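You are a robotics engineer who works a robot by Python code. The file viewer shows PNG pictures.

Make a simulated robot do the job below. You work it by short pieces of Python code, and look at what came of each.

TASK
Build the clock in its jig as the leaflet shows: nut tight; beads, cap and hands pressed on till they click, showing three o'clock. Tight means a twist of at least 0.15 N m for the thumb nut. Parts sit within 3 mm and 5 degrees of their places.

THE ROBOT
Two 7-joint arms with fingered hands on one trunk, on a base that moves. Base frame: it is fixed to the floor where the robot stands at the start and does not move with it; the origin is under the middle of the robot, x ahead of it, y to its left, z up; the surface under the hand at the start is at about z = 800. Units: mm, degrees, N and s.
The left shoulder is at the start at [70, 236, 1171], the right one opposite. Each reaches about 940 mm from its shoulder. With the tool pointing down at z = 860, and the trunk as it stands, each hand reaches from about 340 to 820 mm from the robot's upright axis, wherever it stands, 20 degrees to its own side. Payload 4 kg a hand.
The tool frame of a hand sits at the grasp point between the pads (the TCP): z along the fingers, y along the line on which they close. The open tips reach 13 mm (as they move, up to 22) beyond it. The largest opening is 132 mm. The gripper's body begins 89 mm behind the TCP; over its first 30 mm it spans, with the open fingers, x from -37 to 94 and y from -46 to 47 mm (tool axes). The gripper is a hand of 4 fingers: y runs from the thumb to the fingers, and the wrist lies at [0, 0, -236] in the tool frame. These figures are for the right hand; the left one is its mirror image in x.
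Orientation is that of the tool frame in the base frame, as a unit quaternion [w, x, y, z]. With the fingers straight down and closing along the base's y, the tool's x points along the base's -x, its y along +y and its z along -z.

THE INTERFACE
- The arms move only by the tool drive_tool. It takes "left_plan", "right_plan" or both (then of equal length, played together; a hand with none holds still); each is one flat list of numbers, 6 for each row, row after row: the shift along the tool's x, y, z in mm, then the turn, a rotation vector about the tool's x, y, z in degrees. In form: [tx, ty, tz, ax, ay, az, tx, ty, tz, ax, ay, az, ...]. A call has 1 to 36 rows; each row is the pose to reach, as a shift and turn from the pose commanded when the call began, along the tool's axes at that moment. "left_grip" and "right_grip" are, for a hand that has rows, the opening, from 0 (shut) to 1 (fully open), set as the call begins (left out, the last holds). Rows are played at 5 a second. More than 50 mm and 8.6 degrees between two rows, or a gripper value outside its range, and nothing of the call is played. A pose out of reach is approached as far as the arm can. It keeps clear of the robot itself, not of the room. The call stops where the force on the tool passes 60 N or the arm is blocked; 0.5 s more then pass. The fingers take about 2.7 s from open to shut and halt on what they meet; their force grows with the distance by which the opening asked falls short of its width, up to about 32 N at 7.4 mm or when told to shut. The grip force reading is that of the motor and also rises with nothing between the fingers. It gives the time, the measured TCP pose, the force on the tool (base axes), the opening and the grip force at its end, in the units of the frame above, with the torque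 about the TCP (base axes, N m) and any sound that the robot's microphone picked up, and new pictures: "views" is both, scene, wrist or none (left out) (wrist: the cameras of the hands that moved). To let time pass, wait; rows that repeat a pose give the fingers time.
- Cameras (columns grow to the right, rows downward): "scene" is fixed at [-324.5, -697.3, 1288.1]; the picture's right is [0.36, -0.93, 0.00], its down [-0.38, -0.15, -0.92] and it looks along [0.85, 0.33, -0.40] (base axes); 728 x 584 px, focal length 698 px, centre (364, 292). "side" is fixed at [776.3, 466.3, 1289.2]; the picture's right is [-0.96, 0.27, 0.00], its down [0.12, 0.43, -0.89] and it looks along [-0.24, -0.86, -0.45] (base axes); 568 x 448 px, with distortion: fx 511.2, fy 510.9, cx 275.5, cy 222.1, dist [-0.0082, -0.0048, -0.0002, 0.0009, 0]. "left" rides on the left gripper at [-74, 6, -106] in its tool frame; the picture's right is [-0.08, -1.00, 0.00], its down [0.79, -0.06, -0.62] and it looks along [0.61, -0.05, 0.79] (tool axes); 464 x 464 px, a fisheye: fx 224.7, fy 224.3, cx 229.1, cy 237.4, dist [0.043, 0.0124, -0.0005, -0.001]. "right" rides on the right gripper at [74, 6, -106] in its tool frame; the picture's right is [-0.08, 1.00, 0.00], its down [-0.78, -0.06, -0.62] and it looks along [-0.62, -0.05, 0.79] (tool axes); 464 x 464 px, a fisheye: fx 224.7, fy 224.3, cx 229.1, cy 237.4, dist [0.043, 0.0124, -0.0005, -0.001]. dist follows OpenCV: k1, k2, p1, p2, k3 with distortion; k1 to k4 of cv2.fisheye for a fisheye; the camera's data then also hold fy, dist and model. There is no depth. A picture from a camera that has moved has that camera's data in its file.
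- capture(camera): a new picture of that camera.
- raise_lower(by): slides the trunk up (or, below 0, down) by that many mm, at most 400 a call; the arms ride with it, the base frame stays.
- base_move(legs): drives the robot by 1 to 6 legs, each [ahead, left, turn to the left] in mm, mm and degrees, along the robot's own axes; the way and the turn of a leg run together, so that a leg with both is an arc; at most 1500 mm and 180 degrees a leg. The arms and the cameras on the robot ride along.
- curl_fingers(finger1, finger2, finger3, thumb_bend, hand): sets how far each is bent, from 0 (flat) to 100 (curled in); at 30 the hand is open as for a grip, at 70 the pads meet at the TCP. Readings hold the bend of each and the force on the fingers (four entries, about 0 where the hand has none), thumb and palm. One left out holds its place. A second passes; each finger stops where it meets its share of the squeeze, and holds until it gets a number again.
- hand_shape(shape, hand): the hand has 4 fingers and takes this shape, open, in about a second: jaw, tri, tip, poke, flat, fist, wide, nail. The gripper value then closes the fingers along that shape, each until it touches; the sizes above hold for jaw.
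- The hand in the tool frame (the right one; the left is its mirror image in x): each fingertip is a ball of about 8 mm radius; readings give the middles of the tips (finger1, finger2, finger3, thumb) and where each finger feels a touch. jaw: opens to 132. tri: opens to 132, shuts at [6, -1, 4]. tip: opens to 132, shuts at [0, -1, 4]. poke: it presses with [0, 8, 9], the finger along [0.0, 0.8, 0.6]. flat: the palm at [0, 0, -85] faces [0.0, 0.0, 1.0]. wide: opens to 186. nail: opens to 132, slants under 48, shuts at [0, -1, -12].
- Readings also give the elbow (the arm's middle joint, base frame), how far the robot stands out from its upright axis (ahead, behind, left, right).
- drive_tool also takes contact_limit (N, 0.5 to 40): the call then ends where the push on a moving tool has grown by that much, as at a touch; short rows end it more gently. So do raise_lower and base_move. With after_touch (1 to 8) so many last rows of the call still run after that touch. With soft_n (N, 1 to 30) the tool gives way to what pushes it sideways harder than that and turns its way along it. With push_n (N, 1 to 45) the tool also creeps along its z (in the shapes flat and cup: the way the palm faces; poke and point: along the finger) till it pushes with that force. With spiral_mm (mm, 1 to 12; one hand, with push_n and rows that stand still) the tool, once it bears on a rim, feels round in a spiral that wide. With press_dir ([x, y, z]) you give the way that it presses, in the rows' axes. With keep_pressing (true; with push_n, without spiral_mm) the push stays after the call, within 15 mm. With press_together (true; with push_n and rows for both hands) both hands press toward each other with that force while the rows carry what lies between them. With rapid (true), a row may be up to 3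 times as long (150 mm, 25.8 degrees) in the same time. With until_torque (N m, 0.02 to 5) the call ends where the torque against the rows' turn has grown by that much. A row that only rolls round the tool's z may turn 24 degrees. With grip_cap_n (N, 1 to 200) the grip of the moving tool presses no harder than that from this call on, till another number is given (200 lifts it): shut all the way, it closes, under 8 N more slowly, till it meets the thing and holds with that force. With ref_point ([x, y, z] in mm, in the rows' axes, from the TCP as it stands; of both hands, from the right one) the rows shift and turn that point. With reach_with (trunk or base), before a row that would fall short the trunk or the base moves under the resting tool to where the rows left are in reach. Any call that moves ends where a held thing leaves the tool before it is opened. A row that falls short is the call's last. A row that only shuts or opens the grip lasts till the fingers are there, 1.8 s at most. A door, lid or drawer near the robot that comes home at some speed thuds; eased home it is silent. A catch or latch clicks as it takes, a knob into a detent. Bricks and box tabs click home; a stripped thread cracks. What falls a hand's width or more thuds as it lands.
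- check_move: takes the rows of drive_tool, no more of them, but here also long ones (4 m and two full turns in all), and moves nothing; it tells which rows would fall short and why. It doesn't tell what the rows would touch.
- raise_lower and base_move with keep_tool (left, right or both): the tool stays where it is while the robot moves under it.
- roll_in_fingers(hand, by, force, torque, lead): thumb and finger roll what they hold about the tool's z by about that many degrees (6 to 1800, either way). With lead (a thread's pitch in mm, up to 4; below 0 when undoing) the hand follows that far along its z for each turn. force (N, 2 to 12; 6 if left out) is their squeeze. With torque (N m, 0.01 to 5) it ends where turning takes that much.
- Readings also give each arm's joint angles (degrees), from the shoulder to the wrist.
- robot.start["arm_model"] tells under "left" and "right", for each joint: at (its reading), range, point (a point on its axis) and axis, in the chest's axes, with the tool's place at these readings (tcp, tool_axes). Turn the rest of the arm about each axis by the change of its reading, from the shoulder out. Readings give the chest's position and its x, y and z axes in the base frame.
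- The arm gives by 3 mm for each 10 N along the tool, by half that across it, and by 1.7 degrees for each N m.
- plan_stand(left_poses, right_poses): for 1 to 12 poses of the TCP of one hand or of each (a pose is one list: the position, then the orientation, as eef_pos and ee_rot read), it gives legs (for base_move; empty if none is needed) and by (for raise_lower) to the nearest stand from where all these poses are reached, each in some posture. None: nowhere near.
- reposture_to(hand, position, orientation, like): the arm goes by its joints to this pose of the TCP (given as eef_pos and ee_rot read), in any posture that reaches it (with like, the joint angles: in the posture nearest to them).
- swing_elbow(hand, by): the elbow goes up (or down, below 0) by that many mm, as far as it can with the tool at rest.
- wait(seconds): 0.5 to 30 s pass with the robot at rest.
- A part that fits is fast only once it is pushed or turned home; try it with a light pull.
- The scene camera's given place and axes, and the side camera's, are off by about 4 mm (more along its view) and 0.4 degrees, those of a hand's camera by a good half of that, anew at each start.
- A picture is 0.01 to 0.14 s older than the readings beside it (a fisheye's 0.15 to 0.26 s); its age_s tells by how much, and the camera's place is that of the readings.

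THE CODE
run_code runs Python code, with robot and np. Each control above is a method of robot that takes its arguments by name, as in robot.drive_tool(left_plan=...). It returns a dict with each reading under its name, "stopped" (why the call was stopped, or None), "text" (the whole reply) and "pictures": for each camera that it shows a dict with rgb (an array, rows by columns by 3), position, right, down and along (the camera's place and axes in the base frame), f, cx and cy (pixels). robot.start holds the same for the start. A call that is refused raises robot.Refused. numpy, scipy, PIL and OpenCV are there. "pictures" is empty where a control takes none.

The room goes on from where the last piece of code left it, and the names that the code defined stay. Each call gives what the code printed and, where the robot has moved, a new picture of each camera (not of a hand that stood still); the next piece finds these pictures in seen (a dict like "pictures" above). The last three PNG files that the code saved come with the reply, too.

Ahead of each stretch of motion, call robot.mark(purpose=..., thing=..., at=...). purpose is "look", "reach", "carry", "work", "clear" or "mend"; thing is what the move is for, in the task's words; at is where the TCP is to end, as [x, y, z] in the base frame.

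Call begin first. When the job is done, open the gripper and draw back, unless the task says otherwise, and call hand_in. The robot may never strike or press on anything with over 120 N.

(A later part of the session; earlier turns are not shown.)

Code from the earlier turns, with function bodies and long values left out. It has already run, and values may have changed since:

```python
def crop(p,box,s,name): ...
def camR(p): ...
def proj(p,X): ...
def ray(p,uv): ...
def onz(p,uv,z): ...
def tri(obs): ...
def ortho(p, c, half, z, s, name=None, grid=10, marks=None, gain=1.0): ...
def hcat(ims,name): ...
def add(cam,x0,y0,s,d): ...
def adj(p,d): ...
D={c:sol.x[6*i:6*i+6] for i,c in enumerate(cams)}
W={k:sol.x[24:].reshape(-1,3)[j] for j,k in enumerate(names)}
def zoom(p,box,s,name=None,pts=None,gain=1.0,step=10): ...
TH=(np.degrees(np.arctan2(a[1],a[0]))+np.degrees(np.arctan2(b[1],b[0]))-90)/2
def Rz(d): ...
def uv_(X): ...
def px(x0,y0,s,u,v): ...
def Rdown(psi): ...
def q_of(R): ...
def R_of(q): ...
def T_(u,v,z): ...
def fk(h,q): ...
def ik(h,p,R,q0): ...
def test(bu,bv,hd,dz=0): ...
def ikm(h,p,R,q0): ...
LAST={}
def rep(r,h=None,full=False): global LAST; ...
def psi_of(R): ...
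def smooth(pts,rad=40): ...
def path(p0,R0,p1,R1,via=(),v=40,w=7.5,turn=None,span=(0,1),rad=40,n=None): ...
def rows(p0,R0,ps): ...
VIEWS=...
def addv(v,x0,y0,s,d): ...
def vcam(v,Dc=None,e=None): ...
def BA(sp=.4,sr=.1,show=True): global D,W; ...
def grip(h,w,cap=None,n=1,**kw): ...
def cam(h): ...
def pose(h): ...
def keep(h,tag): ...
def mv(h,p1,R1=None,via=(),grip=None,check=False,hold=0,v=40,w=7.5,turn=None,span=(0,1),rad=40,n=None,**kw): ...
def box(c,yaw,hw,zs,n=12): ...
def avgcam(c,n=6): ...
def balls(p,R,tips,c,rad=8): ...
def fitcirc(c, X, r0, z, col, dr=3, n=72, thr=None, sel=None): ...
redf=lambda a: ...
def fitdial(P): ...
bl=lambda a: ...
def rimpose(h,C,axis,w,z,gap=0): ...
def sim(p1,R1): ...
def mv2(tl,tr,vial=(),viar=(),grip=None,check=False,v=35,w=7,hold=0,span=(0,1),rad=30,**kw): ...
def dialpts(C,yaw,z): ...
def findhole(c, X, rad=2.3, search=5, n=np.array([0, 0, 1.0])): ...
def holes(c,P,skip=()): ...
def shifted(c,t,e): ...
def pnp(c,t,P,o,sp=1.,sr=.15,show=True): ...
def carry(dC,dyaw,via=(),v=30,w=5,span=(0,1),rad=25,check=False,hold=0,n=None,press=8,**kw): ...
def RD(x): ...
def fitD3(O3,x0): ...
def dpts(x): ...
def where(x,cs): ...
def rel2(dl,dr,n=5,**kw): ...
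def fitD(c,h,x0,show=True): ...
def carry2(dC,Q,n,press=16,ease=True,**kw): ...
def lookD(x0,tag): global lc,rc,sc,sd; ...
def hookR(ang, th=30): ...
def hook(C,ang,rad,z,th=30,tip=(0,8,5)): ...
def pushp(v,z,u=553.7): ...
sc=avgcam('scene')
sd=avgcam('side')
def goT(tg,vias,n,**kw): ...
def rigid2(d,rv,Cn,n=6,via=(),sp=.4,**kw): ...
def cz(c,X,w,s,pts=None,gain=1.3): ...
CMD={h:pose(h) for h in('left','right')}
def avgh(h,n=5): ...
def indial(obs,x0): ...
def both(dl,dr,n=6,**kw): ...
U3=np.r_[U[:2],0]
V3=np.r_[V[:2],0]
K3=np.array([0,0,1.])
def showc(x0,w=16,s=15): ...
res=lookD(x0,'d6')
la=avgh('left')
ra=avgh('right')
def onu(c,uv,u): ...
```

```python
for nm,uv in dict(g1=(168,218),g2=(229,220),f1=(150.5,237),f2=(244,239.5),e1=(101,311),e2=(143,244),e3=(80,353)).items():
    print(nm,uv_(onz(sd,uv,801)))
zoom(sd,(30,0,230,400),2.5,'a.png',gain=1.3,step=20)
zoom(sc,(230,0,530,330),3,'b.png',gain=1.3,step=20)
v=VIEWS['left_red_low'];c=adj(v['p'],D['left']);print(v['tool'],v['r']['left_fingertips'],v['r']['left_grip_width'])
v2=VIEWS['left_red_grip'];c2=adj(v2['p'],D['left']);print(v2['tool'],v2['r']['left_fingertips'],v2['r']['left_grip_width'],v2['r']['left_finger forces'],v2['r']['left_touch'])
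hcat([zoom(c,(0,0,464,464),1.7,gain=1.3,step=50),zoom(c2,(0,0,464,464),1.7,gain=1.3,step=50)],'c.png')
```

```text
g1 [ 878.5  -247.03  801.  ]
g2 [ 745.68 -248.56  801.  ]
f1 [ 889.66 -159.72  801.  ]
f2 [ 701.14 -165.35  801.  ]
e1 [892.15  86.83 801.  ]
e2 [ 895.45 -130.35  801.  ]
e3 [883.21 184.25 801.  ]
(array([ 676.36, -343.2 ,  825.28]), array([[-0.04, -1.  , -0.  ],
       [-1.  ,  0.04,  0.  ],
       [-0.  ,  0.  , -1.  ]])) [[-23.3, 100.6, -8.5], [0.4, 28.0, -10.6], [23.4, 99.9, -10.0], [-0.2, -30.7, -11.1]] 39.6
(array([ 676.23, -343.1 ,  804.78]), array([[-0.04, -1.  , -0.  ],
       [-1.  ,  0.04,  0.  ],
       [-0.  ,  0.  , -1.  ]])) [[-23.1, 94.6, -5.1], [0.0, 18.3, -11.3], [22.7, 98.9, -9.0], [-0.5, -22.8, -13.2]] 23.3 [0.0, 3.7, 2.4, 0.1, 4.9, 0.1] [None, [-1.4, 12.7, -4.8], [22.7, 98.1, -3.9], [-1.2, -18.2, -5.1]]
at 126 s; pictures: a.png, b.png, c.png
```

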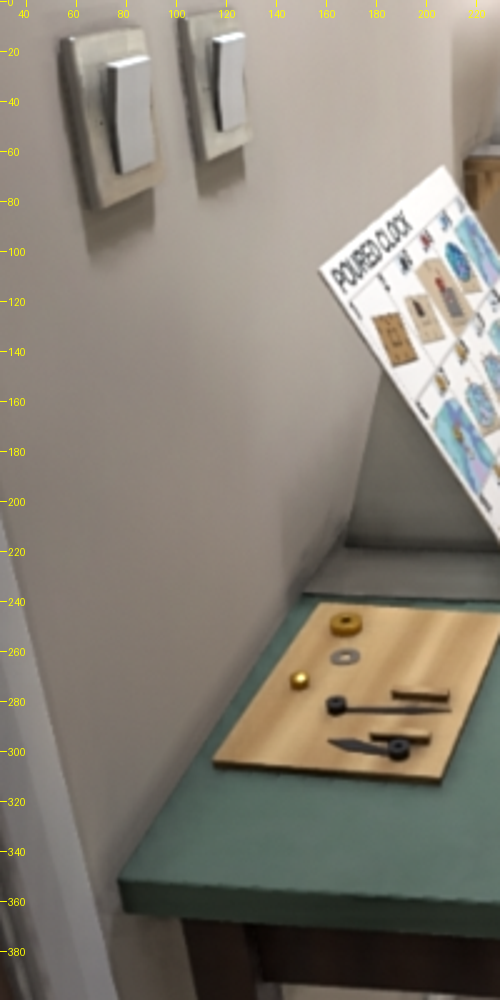

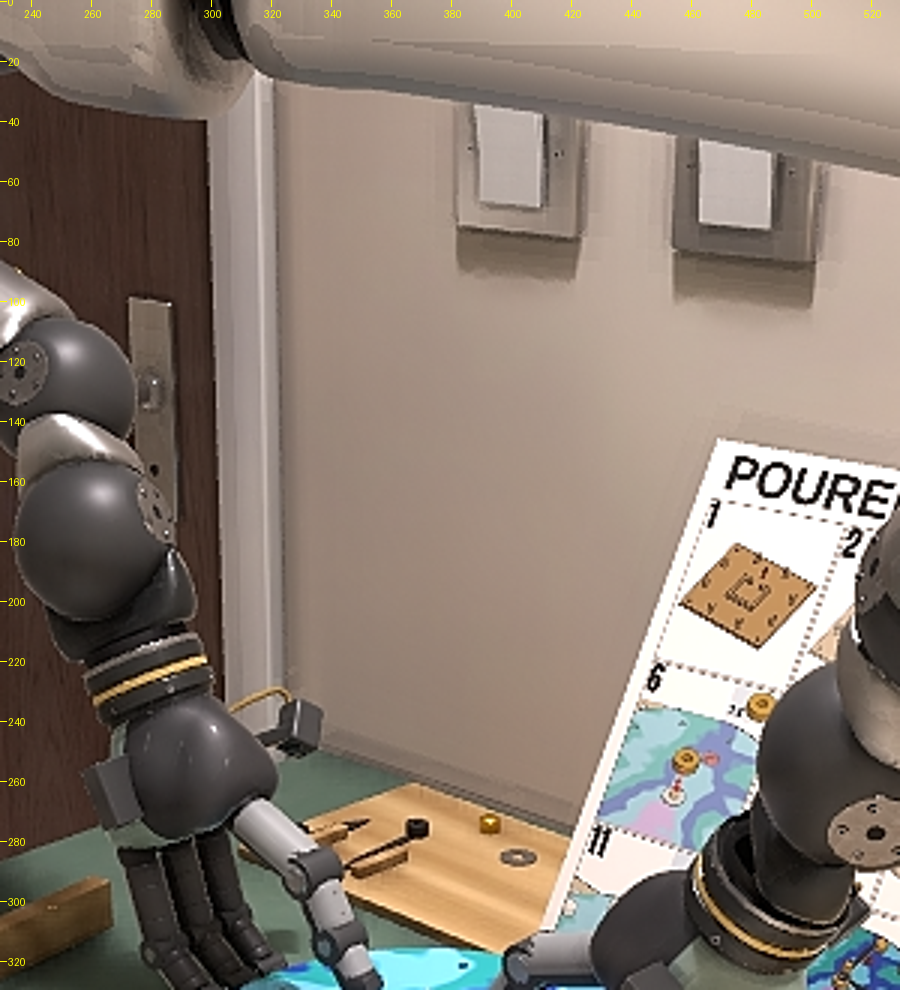

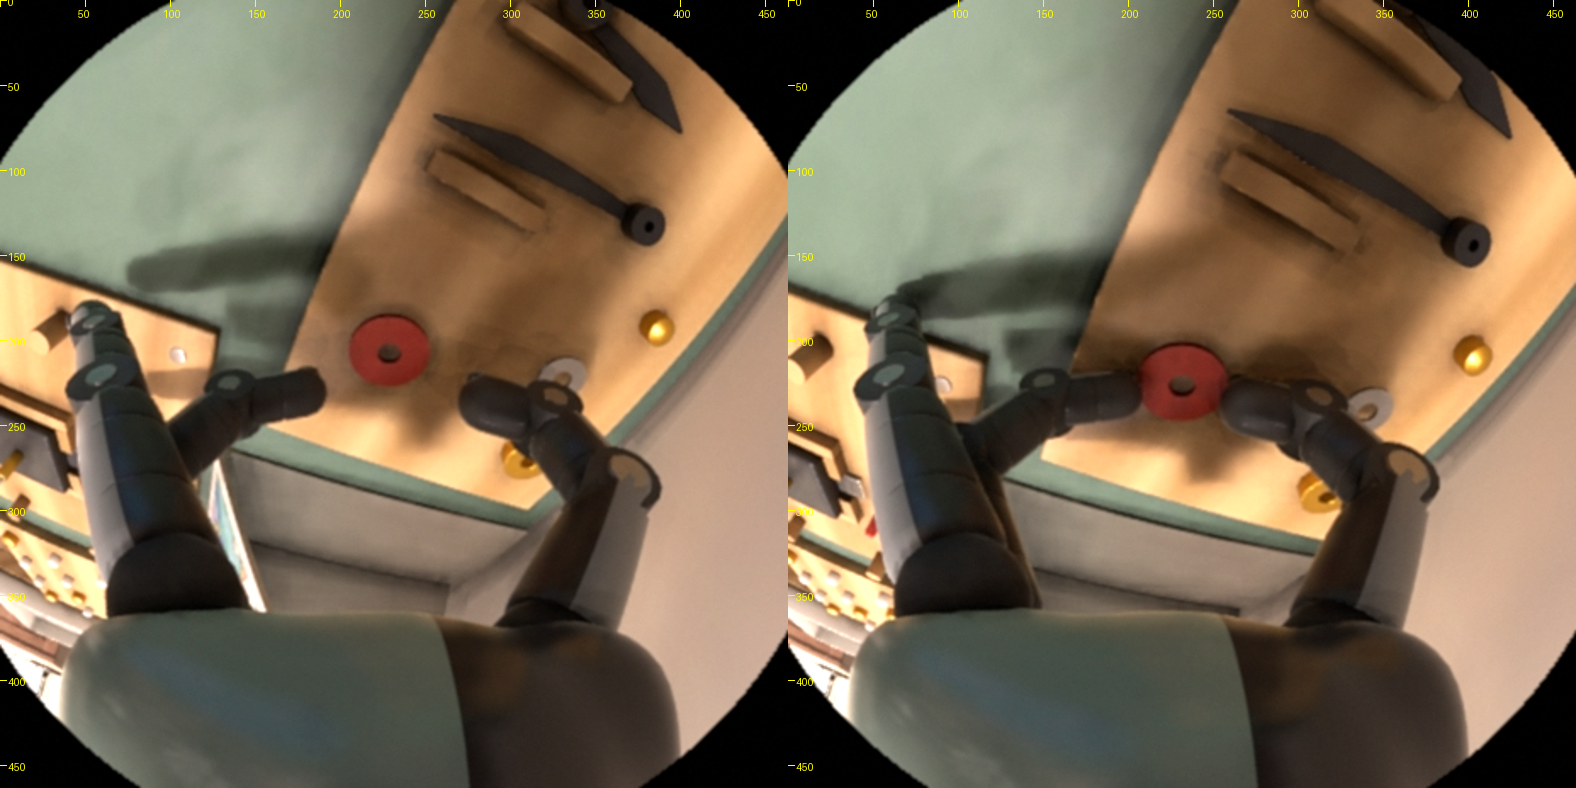

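```python
def intool(c,tool,uv,x):
    p,R=tool;o=R.T@(c['position']-p);d=R.T@ray(c,uv);return o+d*(x-o[0])/d[0]
s=1.7
for cc,vv,off,pts in((c,v,0,dict(tDIP=(557,396),tMID=(628,467),tMIDout=(660,485),tDIPout=(582,400),fDIP=(228,381),tnail=(472,378),fnail=(318,371))),(c2,v2,788,dict(tDIP=(1320,396),tMID=(1406,465),tMIDout=(1439,480),fDIP=(1043,381)))):
    for k,uv in pts.items():
        uv=((uv[0]-off)/s-.5,uv[1]/s-.5);print(k,intool(cc,vv['tool'],uv,-10),intool(cc,vv['tool'],uv,-5))
# wall from the switch plates
for a,b in(((382.5,76.5),(68.5,83)),((423,79.5),(93,73)),((454.5,83),(112.5,64)),((501,87),(131,57.5))):
    X,e=tri([(sc,a),(sd,b)]);print(uv_(X),e)
hcat([zoom(sd,(50,40,140,110),7,gain=1.2),zoom(sc,(375,50,515,110),6,gain=1.2)],'a.png')
```

```text
tDIP [-10.   -51.92 -16.96] [ -5.   -56.44  -9.82]
tMID [-10.   -62.99 -46.71] [ -5.   -68.41 -41.96]
tMIDout [-10.   -70.57 -53.22] [ -5.   -76.59 -48.99]
tDIPout [-10.   -60.51 -18.07] [ -5.   -65.73 -11.02]
fDIP [-10.    46.33 -19.95] [ -5.    49.69 -13.05]
tnail [-10.   -25.43 -10.72] [ -5.   -27.83  -3.08]
fnail [-10.    20.9  -12.39] [-5.   22.22 -4.88]
tDIP [-10.   -43.03 -17.95] [ -5.   -46.84 -10.89]
tMID [-10.   -59.98 -45.99] [ -5.   -65.16 -41.19]
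tMIDout [-10.   -68.41 -51.41] [ -5.   -74.26 -47.04]
fDIP [-10.    38.25 -19.24] [ -5.    40.96 -12.28]
[ 893.23   54.66 1146.95] [array([ 0.28, -1.26]), array([0.57, 1.61])]
[ 896.5   -30.78 1146.44] [array([-0.03,  0.14]), array([-0.05, -0.16])]
[ 892.21  -97.79 1147.56] [array([ 0.05, -0.22]), array([0.07, 0.22])]
[ 892.69 -183.05 1146.62] [array([-0.35,  1.4 ]), array([-0.34, -1.22])]
at 126 s; pictures: a.png
```

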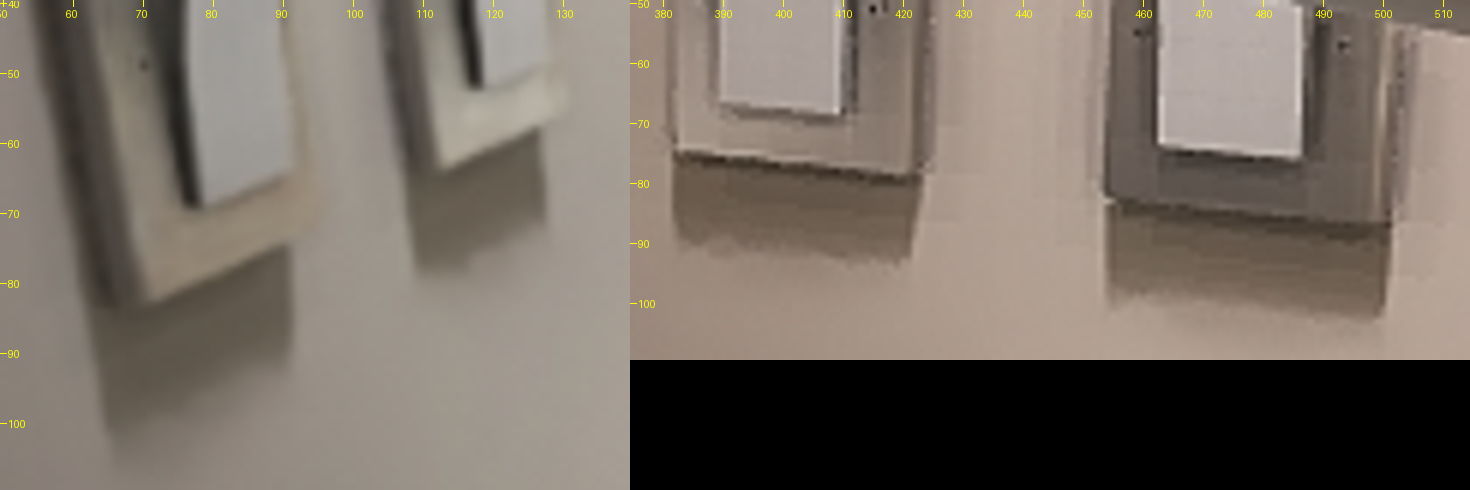

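```python
pl,Rl=CMD['left'];pr,Rr=CMD['right']
robot.mark(purpose='clear',thing='dial',at=(pr-36*V3+30*K3).round(1).tolist())
ql=[(pl+a*V3+b*K3,Rl) for a,b in((3,0),(8,0),(14,0),(20,0.5),(25,4),(28,14),(30,30))]
qr=[(pr-a*V3+b*K3,Rr) for a,b in((4,0),(12,0),(21,0),(29,0.5),(34,4),(36,14),(36,30))]
r=rep(robot.drive_tool(left_plan=rows(pl,Rl,ql),right_plan=rows(pr,Rr,qr)))
res=lookD([463.3,-402.1,831.2,-20.6,0,0],'d7')
al=32
Rw=Rdown(al+TH+270)
ST=np.array([749.1,-351.0,806.8])
pw=ST-Rw@np.array([0,-1.5,0]);pw[2]=850
mv('left',pw-25*U3,Rw,via=[T_(640,-50,905),T_(730,-30,900)],check=True,turn=122,span=(.05,.8))
```

```text
t 127.6 stopped None ["left joints allow a turn about the tool's z of: [60.0, -300.0]", "right joints allow a turn about the tool's z of: [320.0, -40.0]"]
  left [ 511.9 -282.5  855.5] psi 158.4 z [-0.164, -0.458, -0.874] F [0.9, 0.2, 0.3] M [-0.03, -0.02, -0.01] w 65.8 gf 0.1 ff [0.1, 0.0, 0.1, 0.0, 0.0, 0.0]
  right [ 415.6 -520.   854.3] psi 338.2 z [0.195, 0.473, -0.859] F [-0.7, -0.2, -0.2] M [0.0, -0.01, -0.03] w 62.5 gf 0.1 ff [0.1, 0.0, 0.0, 0.0, 0.0, 0.0]
  dial by left [ 463.14 -402.68  829.72  -20.36    0.13   -0.1 ] in tool [   0.7  -102.71   84.09] yaw rel 181.34 11 res 0.99
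  dial by right [ 462.65 -401.5   831.62  -20.45    0.19    0.15] in tool [ -0.73 -97.9   83.87] yaw rel 1.39 11 res 0.29
  dial by scene [ 462.16 -402.38  832.13  -20.42    0.06    0.18]  12 res 0.20
  dial by side only []
21 rows every row is in reach
left fingertips at the last pose, as now bent (base frame): [[708.0, -321.0, 847.0], [717.0, -343.0, 848.0], [721.0, -365.0, 848.0], [788.0, -329.0, 850.0]]
at 128 s; pictures: scene, right, left, side
```

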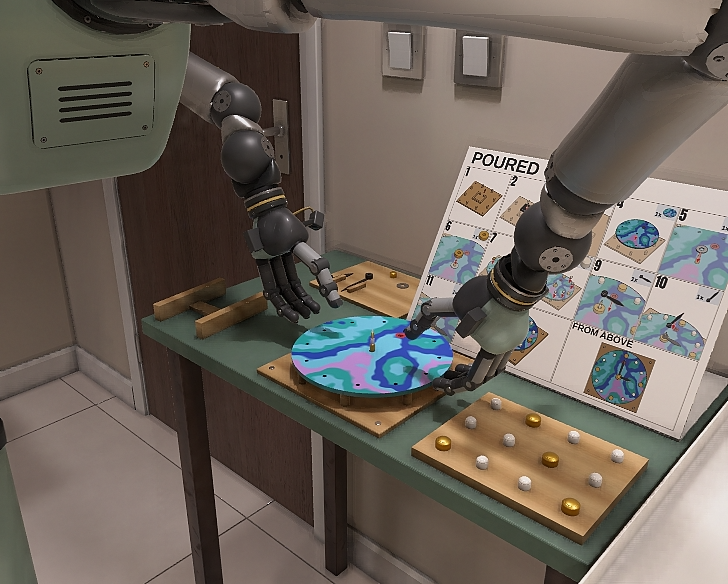

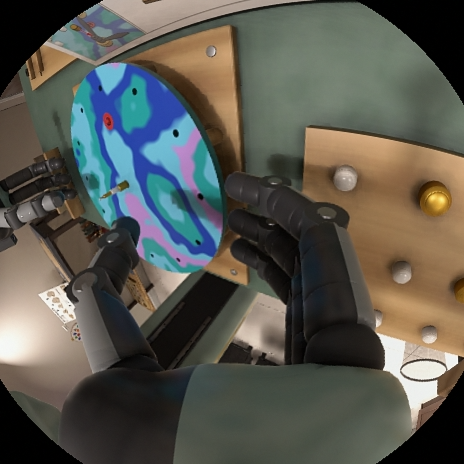

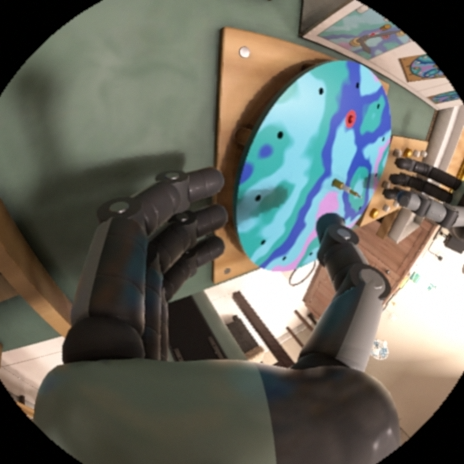

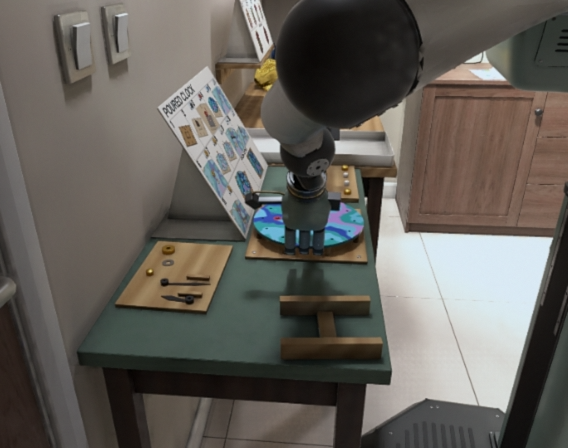

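```python
def Rphi(h,phi):  # fingers point to table angle phi
    return Rdown(phi+TH+90)
tl=(T_(660,-40,900),Rphi('left',150));tr=(T_(575,-420,905),Rphi('right',215))
vl=[T_(585,-65,890)];vr=[T_(577,-350,890)]
mv2(tl,tr,vl,vr,check=True,span=(.1,1))
robot.mark(purpose='reach',thing='steel washer',at=[749.1,-351.0,805])
mv2(tl,tr,vl,vr,span=(.1,1))
rep(robot.hand_shape(shape='nail',hand='left'),'left')
pw=ST-Rw@np.array([0,-1.5,0]);pw[2]=835
mv('left',pw-6*U3,Rw,via=[T_(770,-45,880)],check=True,span=(0,.7))
q=LAST['left_joint angles'];print(q,LAST['left_elbow'],uv_(LAST['left_elbow']))
```

```text
12 every row is in reach
left fingertips at the last pose, as now bent (base frame): [[612.0, -251.0, 897.0], [596.0, -268.0, 897.0], [578.0, -283.0, 897.0], [642.0, -325.0, 899.0]]
right fingertips at the last pose, as now bent (base frame): [[383.0, -623.0, 901.0], [378.0, -600.0, 901.0], [372.0, -578.0, 901.0], [450.0, -583.0, 903.0]]
t 130.5 stopped None ["left joints allow a turn about the tool's z of: [150.0, -210.0]", "right joints allow a turn about the tool's z of: [240.0, -100.0]"]
  left [ 600.8 -273.8  902.7] psi 219.0 z [-0.003, -0.003, -1.0] F [0.7, 0.7, 0.1] M [0.02, 0.01, 0.03] w 65.8 gf 0.0 ff [0.0, 0.1, 0.0, 0.0, 0.0, 0.1]
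  right [ 385.9 -597.8  907.2] psi 283.9 z [0.003, -0.002, -1.0] F [0.1, 0.2, -1.2] M [0.01, -0.01, 0.0] w 62.3 gf 0.1 ff [0.0, 0.1, 0.0, 0.1, 0.0, 0.1]
   left [ 600.87 -274.8   902.76] err [-0.22  0.69  2.76] [89.9, 27.5, -109.0, 105.8, -71.3, -5.2, -36.3]
   right [ 386.63 -597.94  907.5 ] err [1.96 1.27 2.5 ] [99.3, 53.4, -121.8, 119.4, -65.8, -7.1, -68.1]
t 131.4 stopped None []
  left [ 601.1 -273.9  903.1] psi 218.9 z [-0.003, -0.003, -1.0] F [-0.6, 0.9, -1.1] M [0.01, 0.01, -0.03] w 131.5 gf 0.0 ff [0.0, 0.1, 0.0, 0.1, 0.0, 0.0]
12 rows every row is in reach
left fingertips at the last pose, as now bent (base frame): [[645.0, -344.0, 840.0], [670.0, -362.0, 828.0], [651.0, -389.0, 842.0], [814.0, -335.0, 831.0]]
[90.0, 27.5, -109.0, 105.8, -71.4, -5.3, -36.3] [650.0, -9.6, 1309.9] [ 609.66  225.63 1309.9 ]
at 131 s; pictures: scene, right, left, side
```

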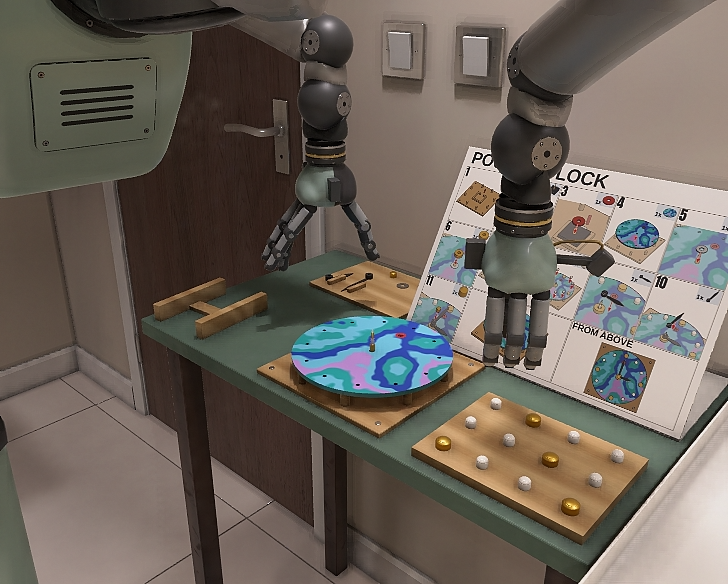

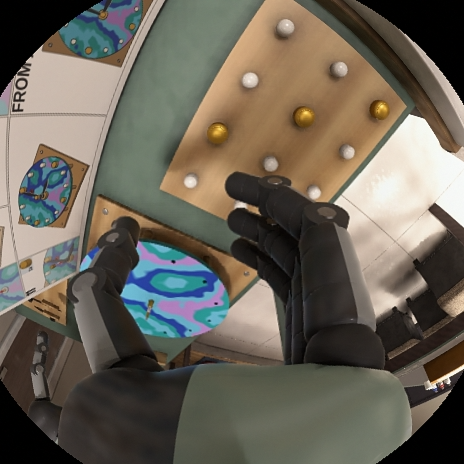

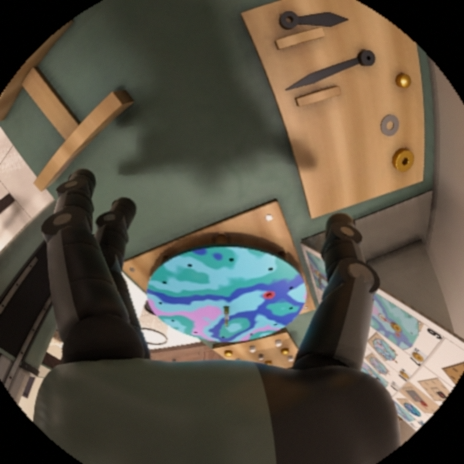

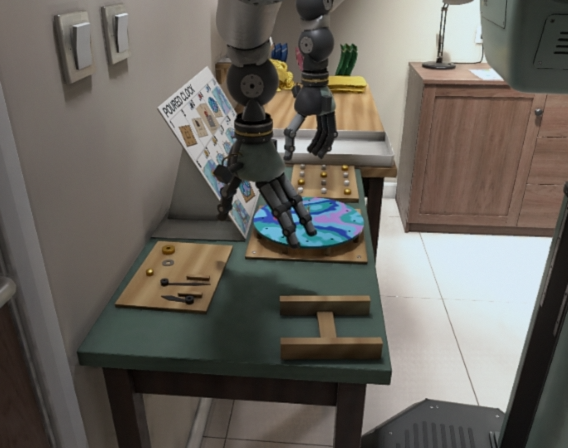

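```python
robot.mark(purpose='reach',thing='steel washer',at=[749.1,-351.0,805])
pw[2]=830
mv('left',pw-3*U3,Rw,via=[T_(775,-48,875)],span=(0,.7),grip=30,n=13)
lc=keep('left','st_pre');sc=avgcam('scene');sd=avgcam('side')
print(LAST['left_fingertips'],uv_(LAST['left_elbow']))
zoom(lc,(100,100,400,340),4,'a.png',gain=1.4,pts=np.array([ST,W['cap'],W['nut']]))
hcat([cz(sd,ST+[0,0,40],60,6),cz(sc,ST+[0,0,40],60,6)],'b.png')
```

```text
t 134.5 stopped None ["left joints allow a turn about the tool's z of: [190.0, -200.0]"]
  left [ 743.7 -349.5  830.1] psi 280.6 z [-0.003, -0.0, -1.0] F [0.2, 0.4, -0.3] M [0.0, 0.0, 0.01] w 30.7 gf 0.0 ff [0.1, 0.1, 0.1, 0.0, 0.1, 0.0]
   pose [ 743.92 -351.57  828.64] err [-0.91 -1.37 -1.36] rot err [ 0.01  0.16 -0.2 ] rows 13 q [78.9, 9.2, -106.2, 50.4, -69.0, 2.7, -8.9]
[[-23.2, 101.6, -12.3], [0.2, 23.3, -11.1], [23.5, 100.8, -11.5], [-1.2, -24.8, -11.9]] [ 616.22  114.18 1242.  ]
at 134 s; pictures: scene, left, side, a.png, b.png
```

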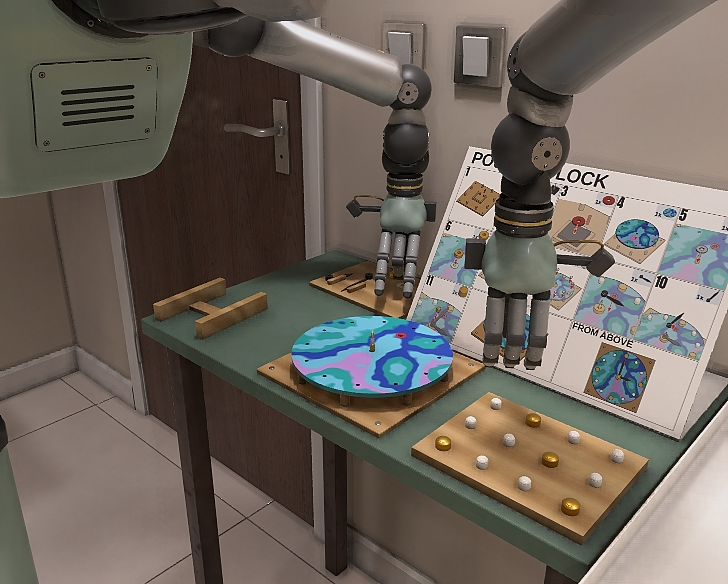

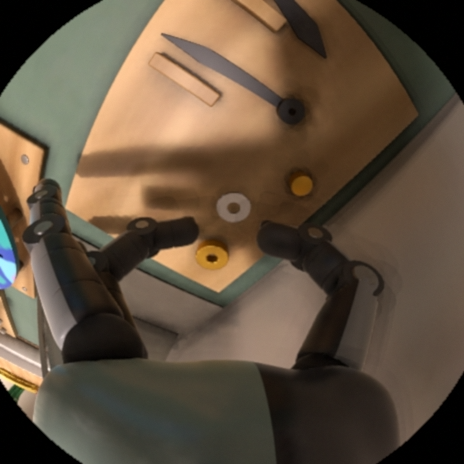

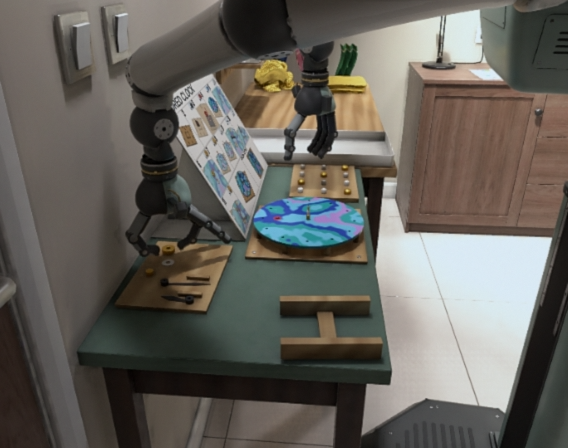

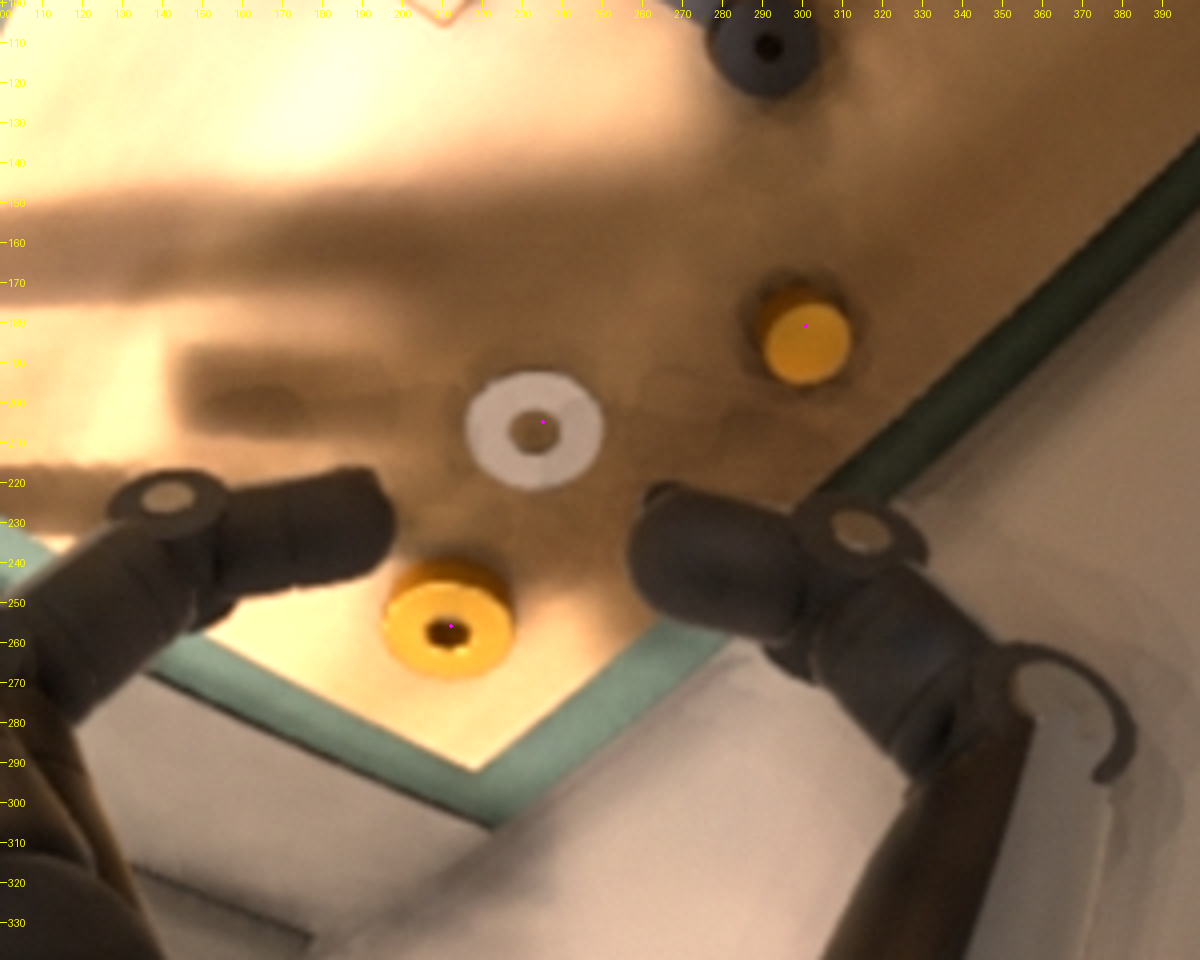

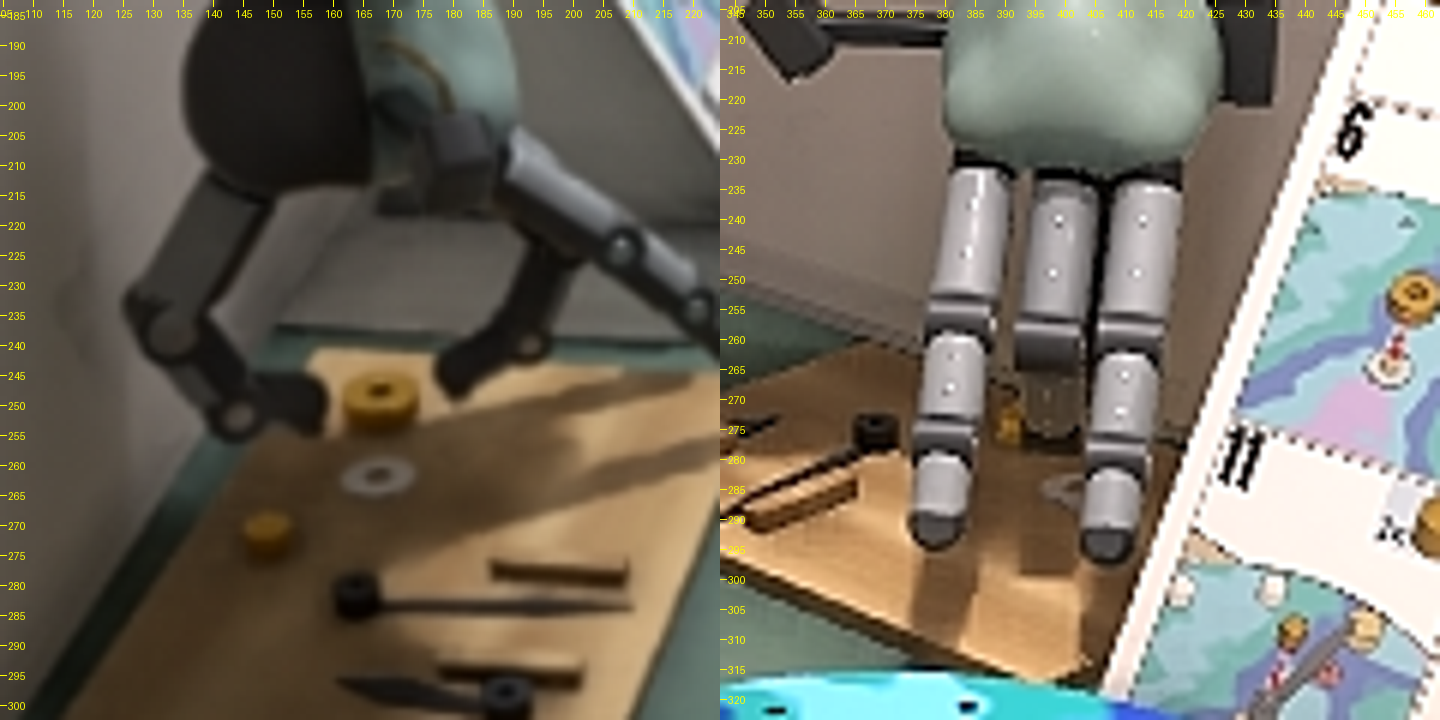

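```python
grey=lambda I:I[...,2]/(I[...,0]+5)
la=avgh('left');p,R=pose('left')
print(p,LAST['left_eef_pos'])
for dz in(0,-1):
    X,r0,e=fitcirc(la,onz(la,(233,206.7),806.8+dz),11,806.8+dz,grey,dr=2);print(X,r0,e,'tool',R.T@(X-p))
Xi,ri,e=fitcirc(la,X,4.2,806.8,lambda I:-grey(I),dr=1.5);print('hole',Xi,ri,e)
gold=lambda I:I[...,0]-I[...,2]*1.5
Xc,rc_,e=fitcirc(la,onz(la,(301,184.5),814.5),7,814.5,lambda I:I[...,1],dr=1.5);print('cap',Xc,rc_,e,'tool',R.T@(Xc-p))
Xn,rn,e=fitcirc(la,onz(la,(211.5,255),813.5),11,813.5,lambda I:I[...,1]-I[...,2],dr=1.5);print('nut',Xn,rn,e,'tool',R.T@(Xn-p))
o=dict(mtip=(162,34),htip=(325.5,57.5),tpp=(418,116),mhub=(291.5,111))
for k,uv in o.items():print(k,onz(la,uv,W[k][2])-W[k])
hcat([cz(la,X,25,10,gain=1.8),cz(la,Xc,20,12,gain=1.8),cz(la,Xn,22,11,gain=1.2)],'a.png')
```

```text
[ 743.92 -351.57  828.64] [743.7, -349.5, 830.1]
[ 748.4  -353.27  806.8 ] 11.470009589421412 0.1321448405813106 tool [ 2.52 -4.15 21.83]
[ 748.58 -353.84  805.8 ] 11.55820217029713 0.13096827817168855 tool [ 3.11 -4.22 22.83]
hole [ 748.5  -353.28  806.8 ] 3.963896842916996 0.051086076693881655
cap [ 782.36 -322.9   814.5 ] 6.610491762104374 0.05534011778697545 tool [-21.06 -43.11  14.04]
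nut [ 743.33 -394.6   813.5 ] 11.970846108990761 0.12011705883011903 tool [42.2   8.49 15.14]
mtip [ 0.4  -1.28  0.  ]
htip [-0.47 -0.84  0.  ]
tpp [ 0.85 -2.06  0.  ]
mhub [ 0.02 -1.18  0.  ]
at 134 s; pictures: a.png
```

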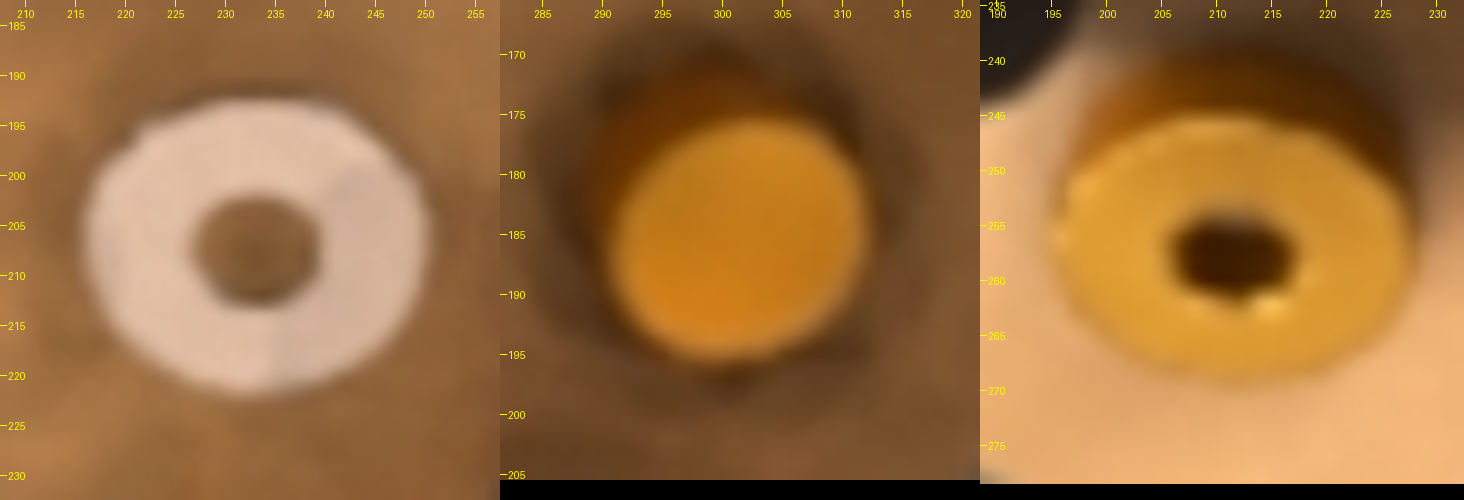

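```python
def tmove(h,pts,n,rv=None,rad=3,**kw):
    # shifts in tool axes from the commanded pose
    pts=[np.array(x,float) for x in pts]
    ps=path(np.zeros(3),np.eye(3),pts[-1],np.eye(3),pts[:-1],rad=rad,n=n);pl=[]
    for i,(d,_) in enumerate(ps):pl+=[*map(float,d),*((np.array(rv,float)*min(1,(i+1)/(n*.6))).tolist() if rv is not None else [0.,0.,0.])]
    g=kw.pop('grip',None)
    if g is not None:kw[h+'_grip']=float(np.clip(g/132,0,1))
    r=rep(robot.drive_tool(**{h+'_plan':pl},**kw),h);print('   tips',r[h+'_fingertips'],r[h+'_touch']);return r
def still(h,n,**kw):
    g=kw.pop('grip',None)
    if g is not None:kw[h+'_grip']=float(np.clip(g/132,0,1))
    r=rep(robot.drive_tool(**{h+'_plan':[0.]*6*n},**kw),h);print('   tips',r[h+'_fingertips'],r[h+'_touch']);return r
r=tmove('left',[(2.7,-3.1,9),(2.7,-3.1,21)],5,contact_limit=3)
if not r['stopped']:
    r=still('left',4,push_n=3)
la=avgh('left');p,R=pose('left');X,r0,e=fitcirc(la,onz(la,proj(la,ST)[0],806.8),11.4,806.8,grey,dr=2.5,sel=lambda d:abs(d@R[:2,0])>.4);print(p,X,r0,e,'tool',R.T@(X-p))
cz(la,X,70,6,gain=1.8).save('a.png')
```

```text
t 136.7 stopped None ["left joints allow a turn about the tool's z of: [190.0, -360.0]"]
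  left [ 749.4 -352.6  808.4] psi 280.6 z [0.0, -0.0, -1.0] F [-0.2, 0.5, 0.2] M [0.0, -0.01, 0.01] w 31.2 gf 0.0 ff [0.1, 0.0, 0.0, 0.0, 0.0, 0.0]
Traceback (most recent call last):
  File "code95", line 14, in <module>
    r=tmove('left',[(2.7,-3.1,9),(2.7,-3.1,21)],5,contact_limit=3)
  File "code95", line 9, in tmove
    r=rep(robot.drive_tool(**{h+'_plan':pl},**kw),h);print('   tips',r[h+'_fingertips'],r[h+'_touch']);return r
                                                                                        ~^^^^^^^^^^^^
KeyError: 'left_touch'
at 137 s; pictures: scene, left, side
```

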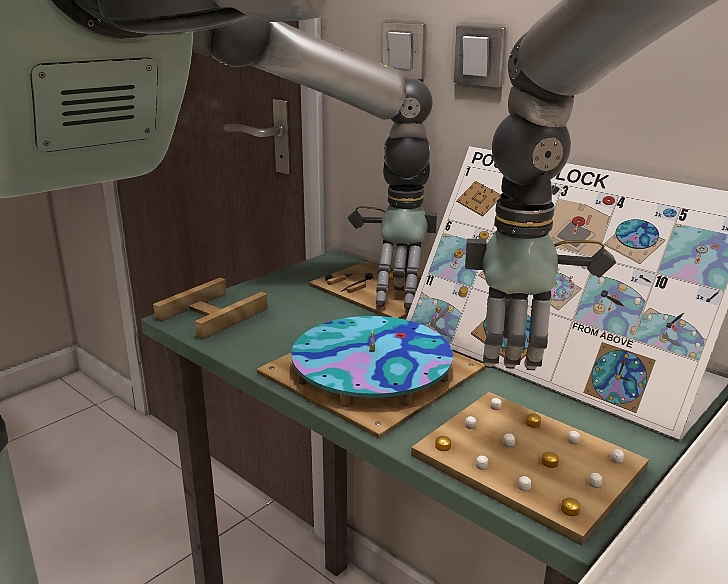

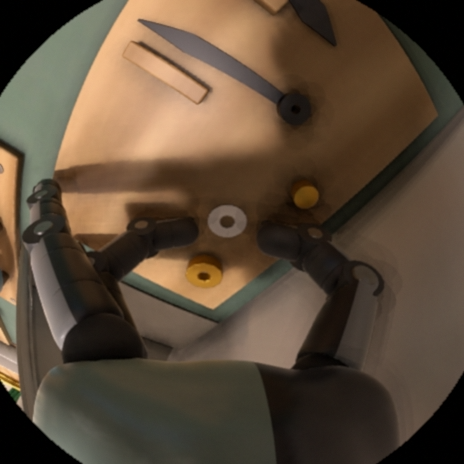

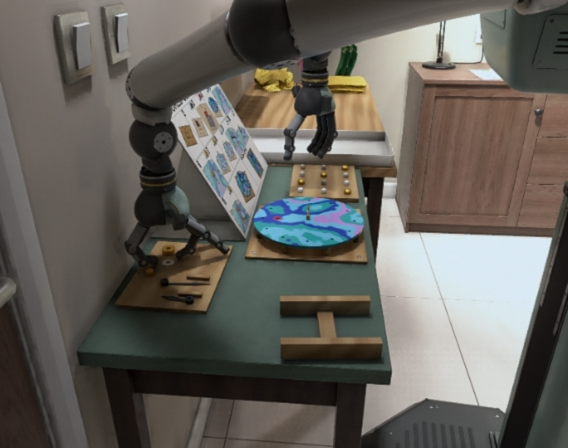

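```python
def tmove(h,pts,n,rv=None,rad=3,**kw):
    pts=[np.array(x,float) for x in pts]
    ps=path(np.zeros(3),np.eye(3),pts[-1],np.eye(3),pts[:-1],rad=rad,n=n);pl=[]
    for i,(d,_) in enumerate(ps):pl+=[*map(float,d),*((np.array(rv,float)*min(1,(i+1)/(n*.6))).tolist() if rv is not None else [0.,0.,0.])]
    g=kw.pop('grip',None)
    if g is not None:kw[h+'_grip']=float(np.clip(g/132,0,1))
    r=rep(robot.drive_tool(**{h+'_plan':pl},**kw),h);print('   tips',r[h+'_fingertips'],r.get(h+'_touch'));return r
def still(h,n,**kw):
    g=kw.pop('grip',None)
    if g is not None:kw[h+'_grip']=float(np.clip(g/132,0,1))
    r=rep(robot.drive_tool(**{h+'_plan':[0.]*6*n},**kw),h);print('   tips',r[h+'_fingertips'],r.get(h+'_touch'));return r
def washer(z=806.8,X0=None):
    global la
    la=avgh('left');p,R=pose('left');X,r0,e=fitcirc(la,ST if X0 is None else X0,11.4,z,grey,dr=2.5,sel=lambda d:abs(d@R[:2,0])>.4);print(p,X,r0,e,'tool',R.T@(X-p));return X,R.T@(X-p)
X,t=washer()
assert abs(t[0])<1.5 and abs(t[1]+1)<2
r=still('left',4,push_n=3)
X,t=washer()
cz(la,X,70,6,gain=1.8).save('a.png')
```

```text
[ 750.13 -351.86  807.54] [ 750.   -351.56  806.8 ] 11.443602467128247 0.08038144699220418 tool [-0.32  0.07  0.74]
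t 138.0 stopped None ["left joints allow a turn about the tool's z of: [190.0, -360.0]"]
  left [ 748.4 -351.9  804.5] psi 280.6 z [0.0, -0.0, -1.0] F [0.8, 0.3, 0.9] M [-0.03, 0.0, -0.02] w 31.1 gf 0.0 ff [0.1, 0.9, 0.2, 0.0, 1.0, 0.1]
   tips [[-23.2, 101.6, -12.3], [0.2, 23.3, -11.1], [23.4, 101.5, -10.8], [-1.2, -24.8, -11.9]] [None, [-0.2, 19.7, -2.9], None, [-0.1, -24.5, -3.0]]
[ 749.75 -351.81  805.26] [ 750.23 -353.34  806.8 ] 11.649503587290226 0.07570564630743348 tool [ 1.59 -0.19 -1.53]
at 138 s; pictures: scene, left, side, a.png
```

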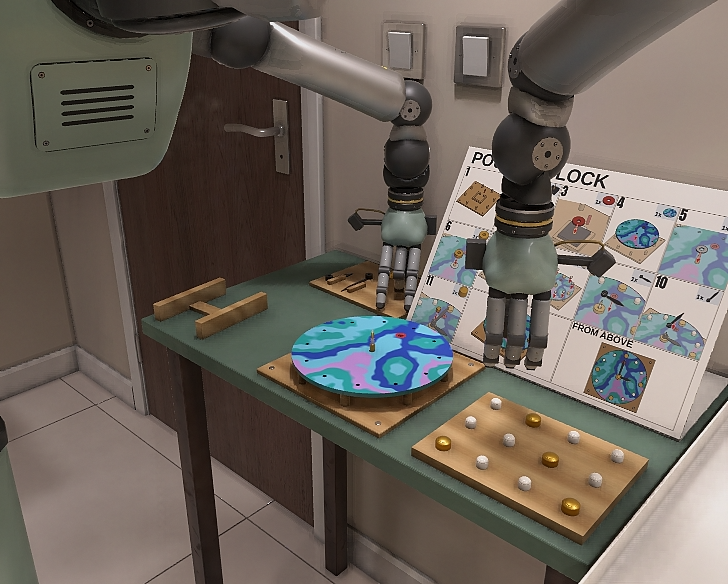

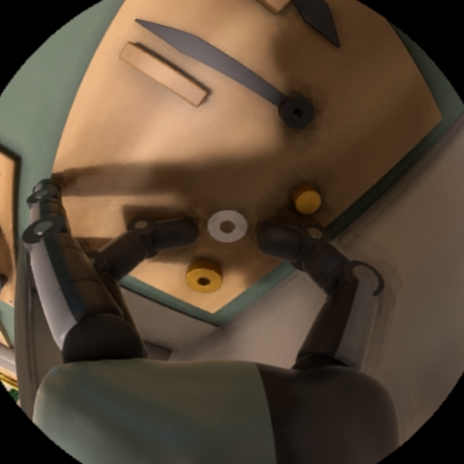

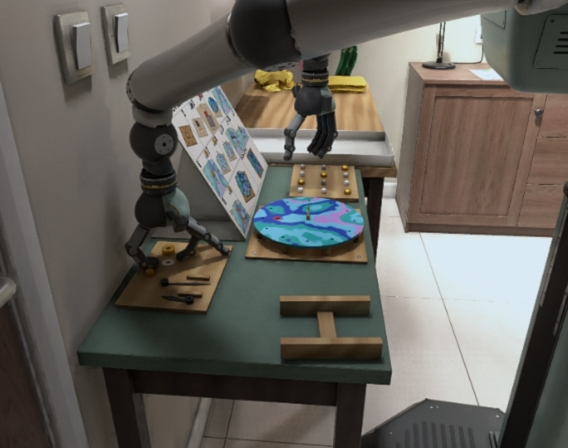

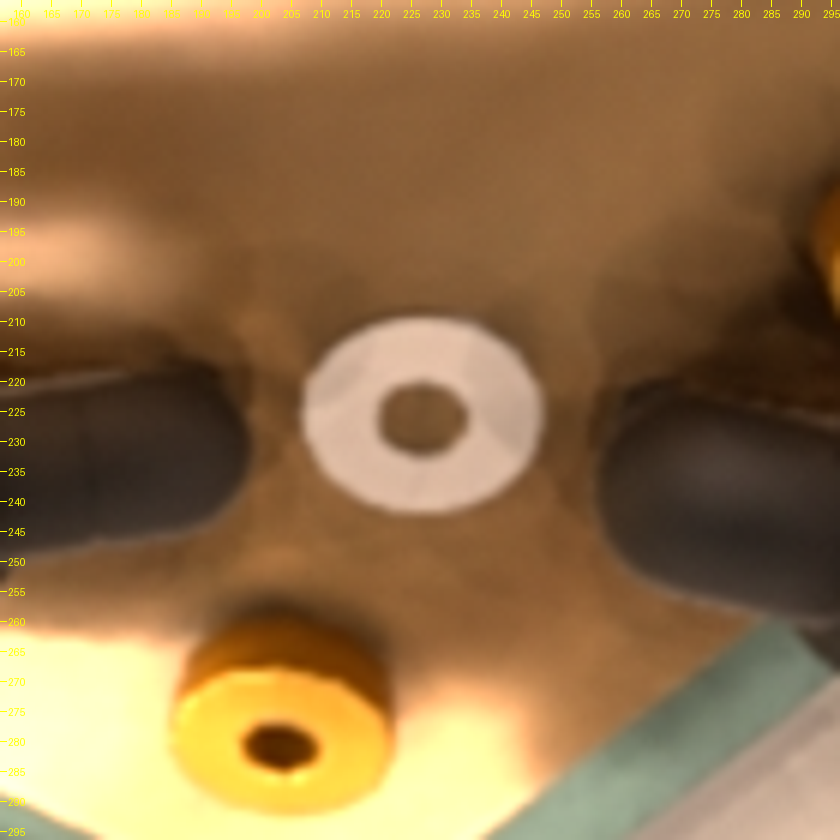

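```python
r=still('left',6,grip=0,grip_cap_n=5,push_n=3)
X,t=washer()
i1=cz(la,X,50,7,gain=1.8)
r=rep(robot.drive_tool(left_plan=[0,0,-4,0,0,0, 0,0,-12,0,0,0, 0,0,-20,0,0,0, 0,0,-28,0,0,0]),'left');print(r['left_fingertips'],r.get('left_touch'))
p,R=pose('left');X,t=washer(p[2]+2.2,p)
hcat([i1,cz(la,X,50,7,gain=1.8)],'a.png')
```

```text
t 139.7 stopped None ["left joints allow a turn about the tool's z of: [190.0, -360.0]"]
  left [ 745.6 -351.   804.7] psi 280.6 z [-0.008, -0.004, -1.0] F [-2.3, -0.4, 4.5] M [-0.08, 0.44, 0.0] w 15.0 gf 5.2 ff [2.0, 3.9, 2.7, 0.0, 4.0, 0.0]
   tips [[-22.3, 98.1, -7.9], [0.0, 14.8, -10.4], [23.2, 97.8, -8.1], [0.2, -19.2, -12.3]] [[-23.2, 98.0, -1.0], [-1.7, 9.2, -4.2], [23.5, 96.5, -0.9], [1.2, -12.8, -4.1]]
[ 747.03 -351.75  804.81] [ 749.68 -352.5   806.8 ] 11.58656109850568 0.08177231701087262 tool [ 1.23 -2.44 -2.02]
t 141.1 stopped None ["left joints allow a turn about the tool's z of: [190.0, -360.0]"]
  left [ 749.1 -351.4  832. ] psi 280.6 z [0.0, -0.0, -1.0] F [0.7, -0.3, -0.1] M [0.0, -0.03, -0.01] w 14.5 gf 4.7 ff [0.0, 3.7, 0.0, 0.0, 3.6, 0.0]
[[-22.6, 92.1, -2.8], [0.0, 14.8, -10.4], [23.4, 83.6, 1.2], [0.1, -19.2, -11.9]] [None, [-2.3, 8.7, -4.8], None, [0.7, -12.9, -2.9]]
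[ 748.27 -351.91  832.76] [ 750.89 -352.03  834.96] 11.277559400714722 0.15105172374574494 tool [ 0.61 -2.55 -2.2 ]
at 141 s; pictures: scene, left, side, a.png
```

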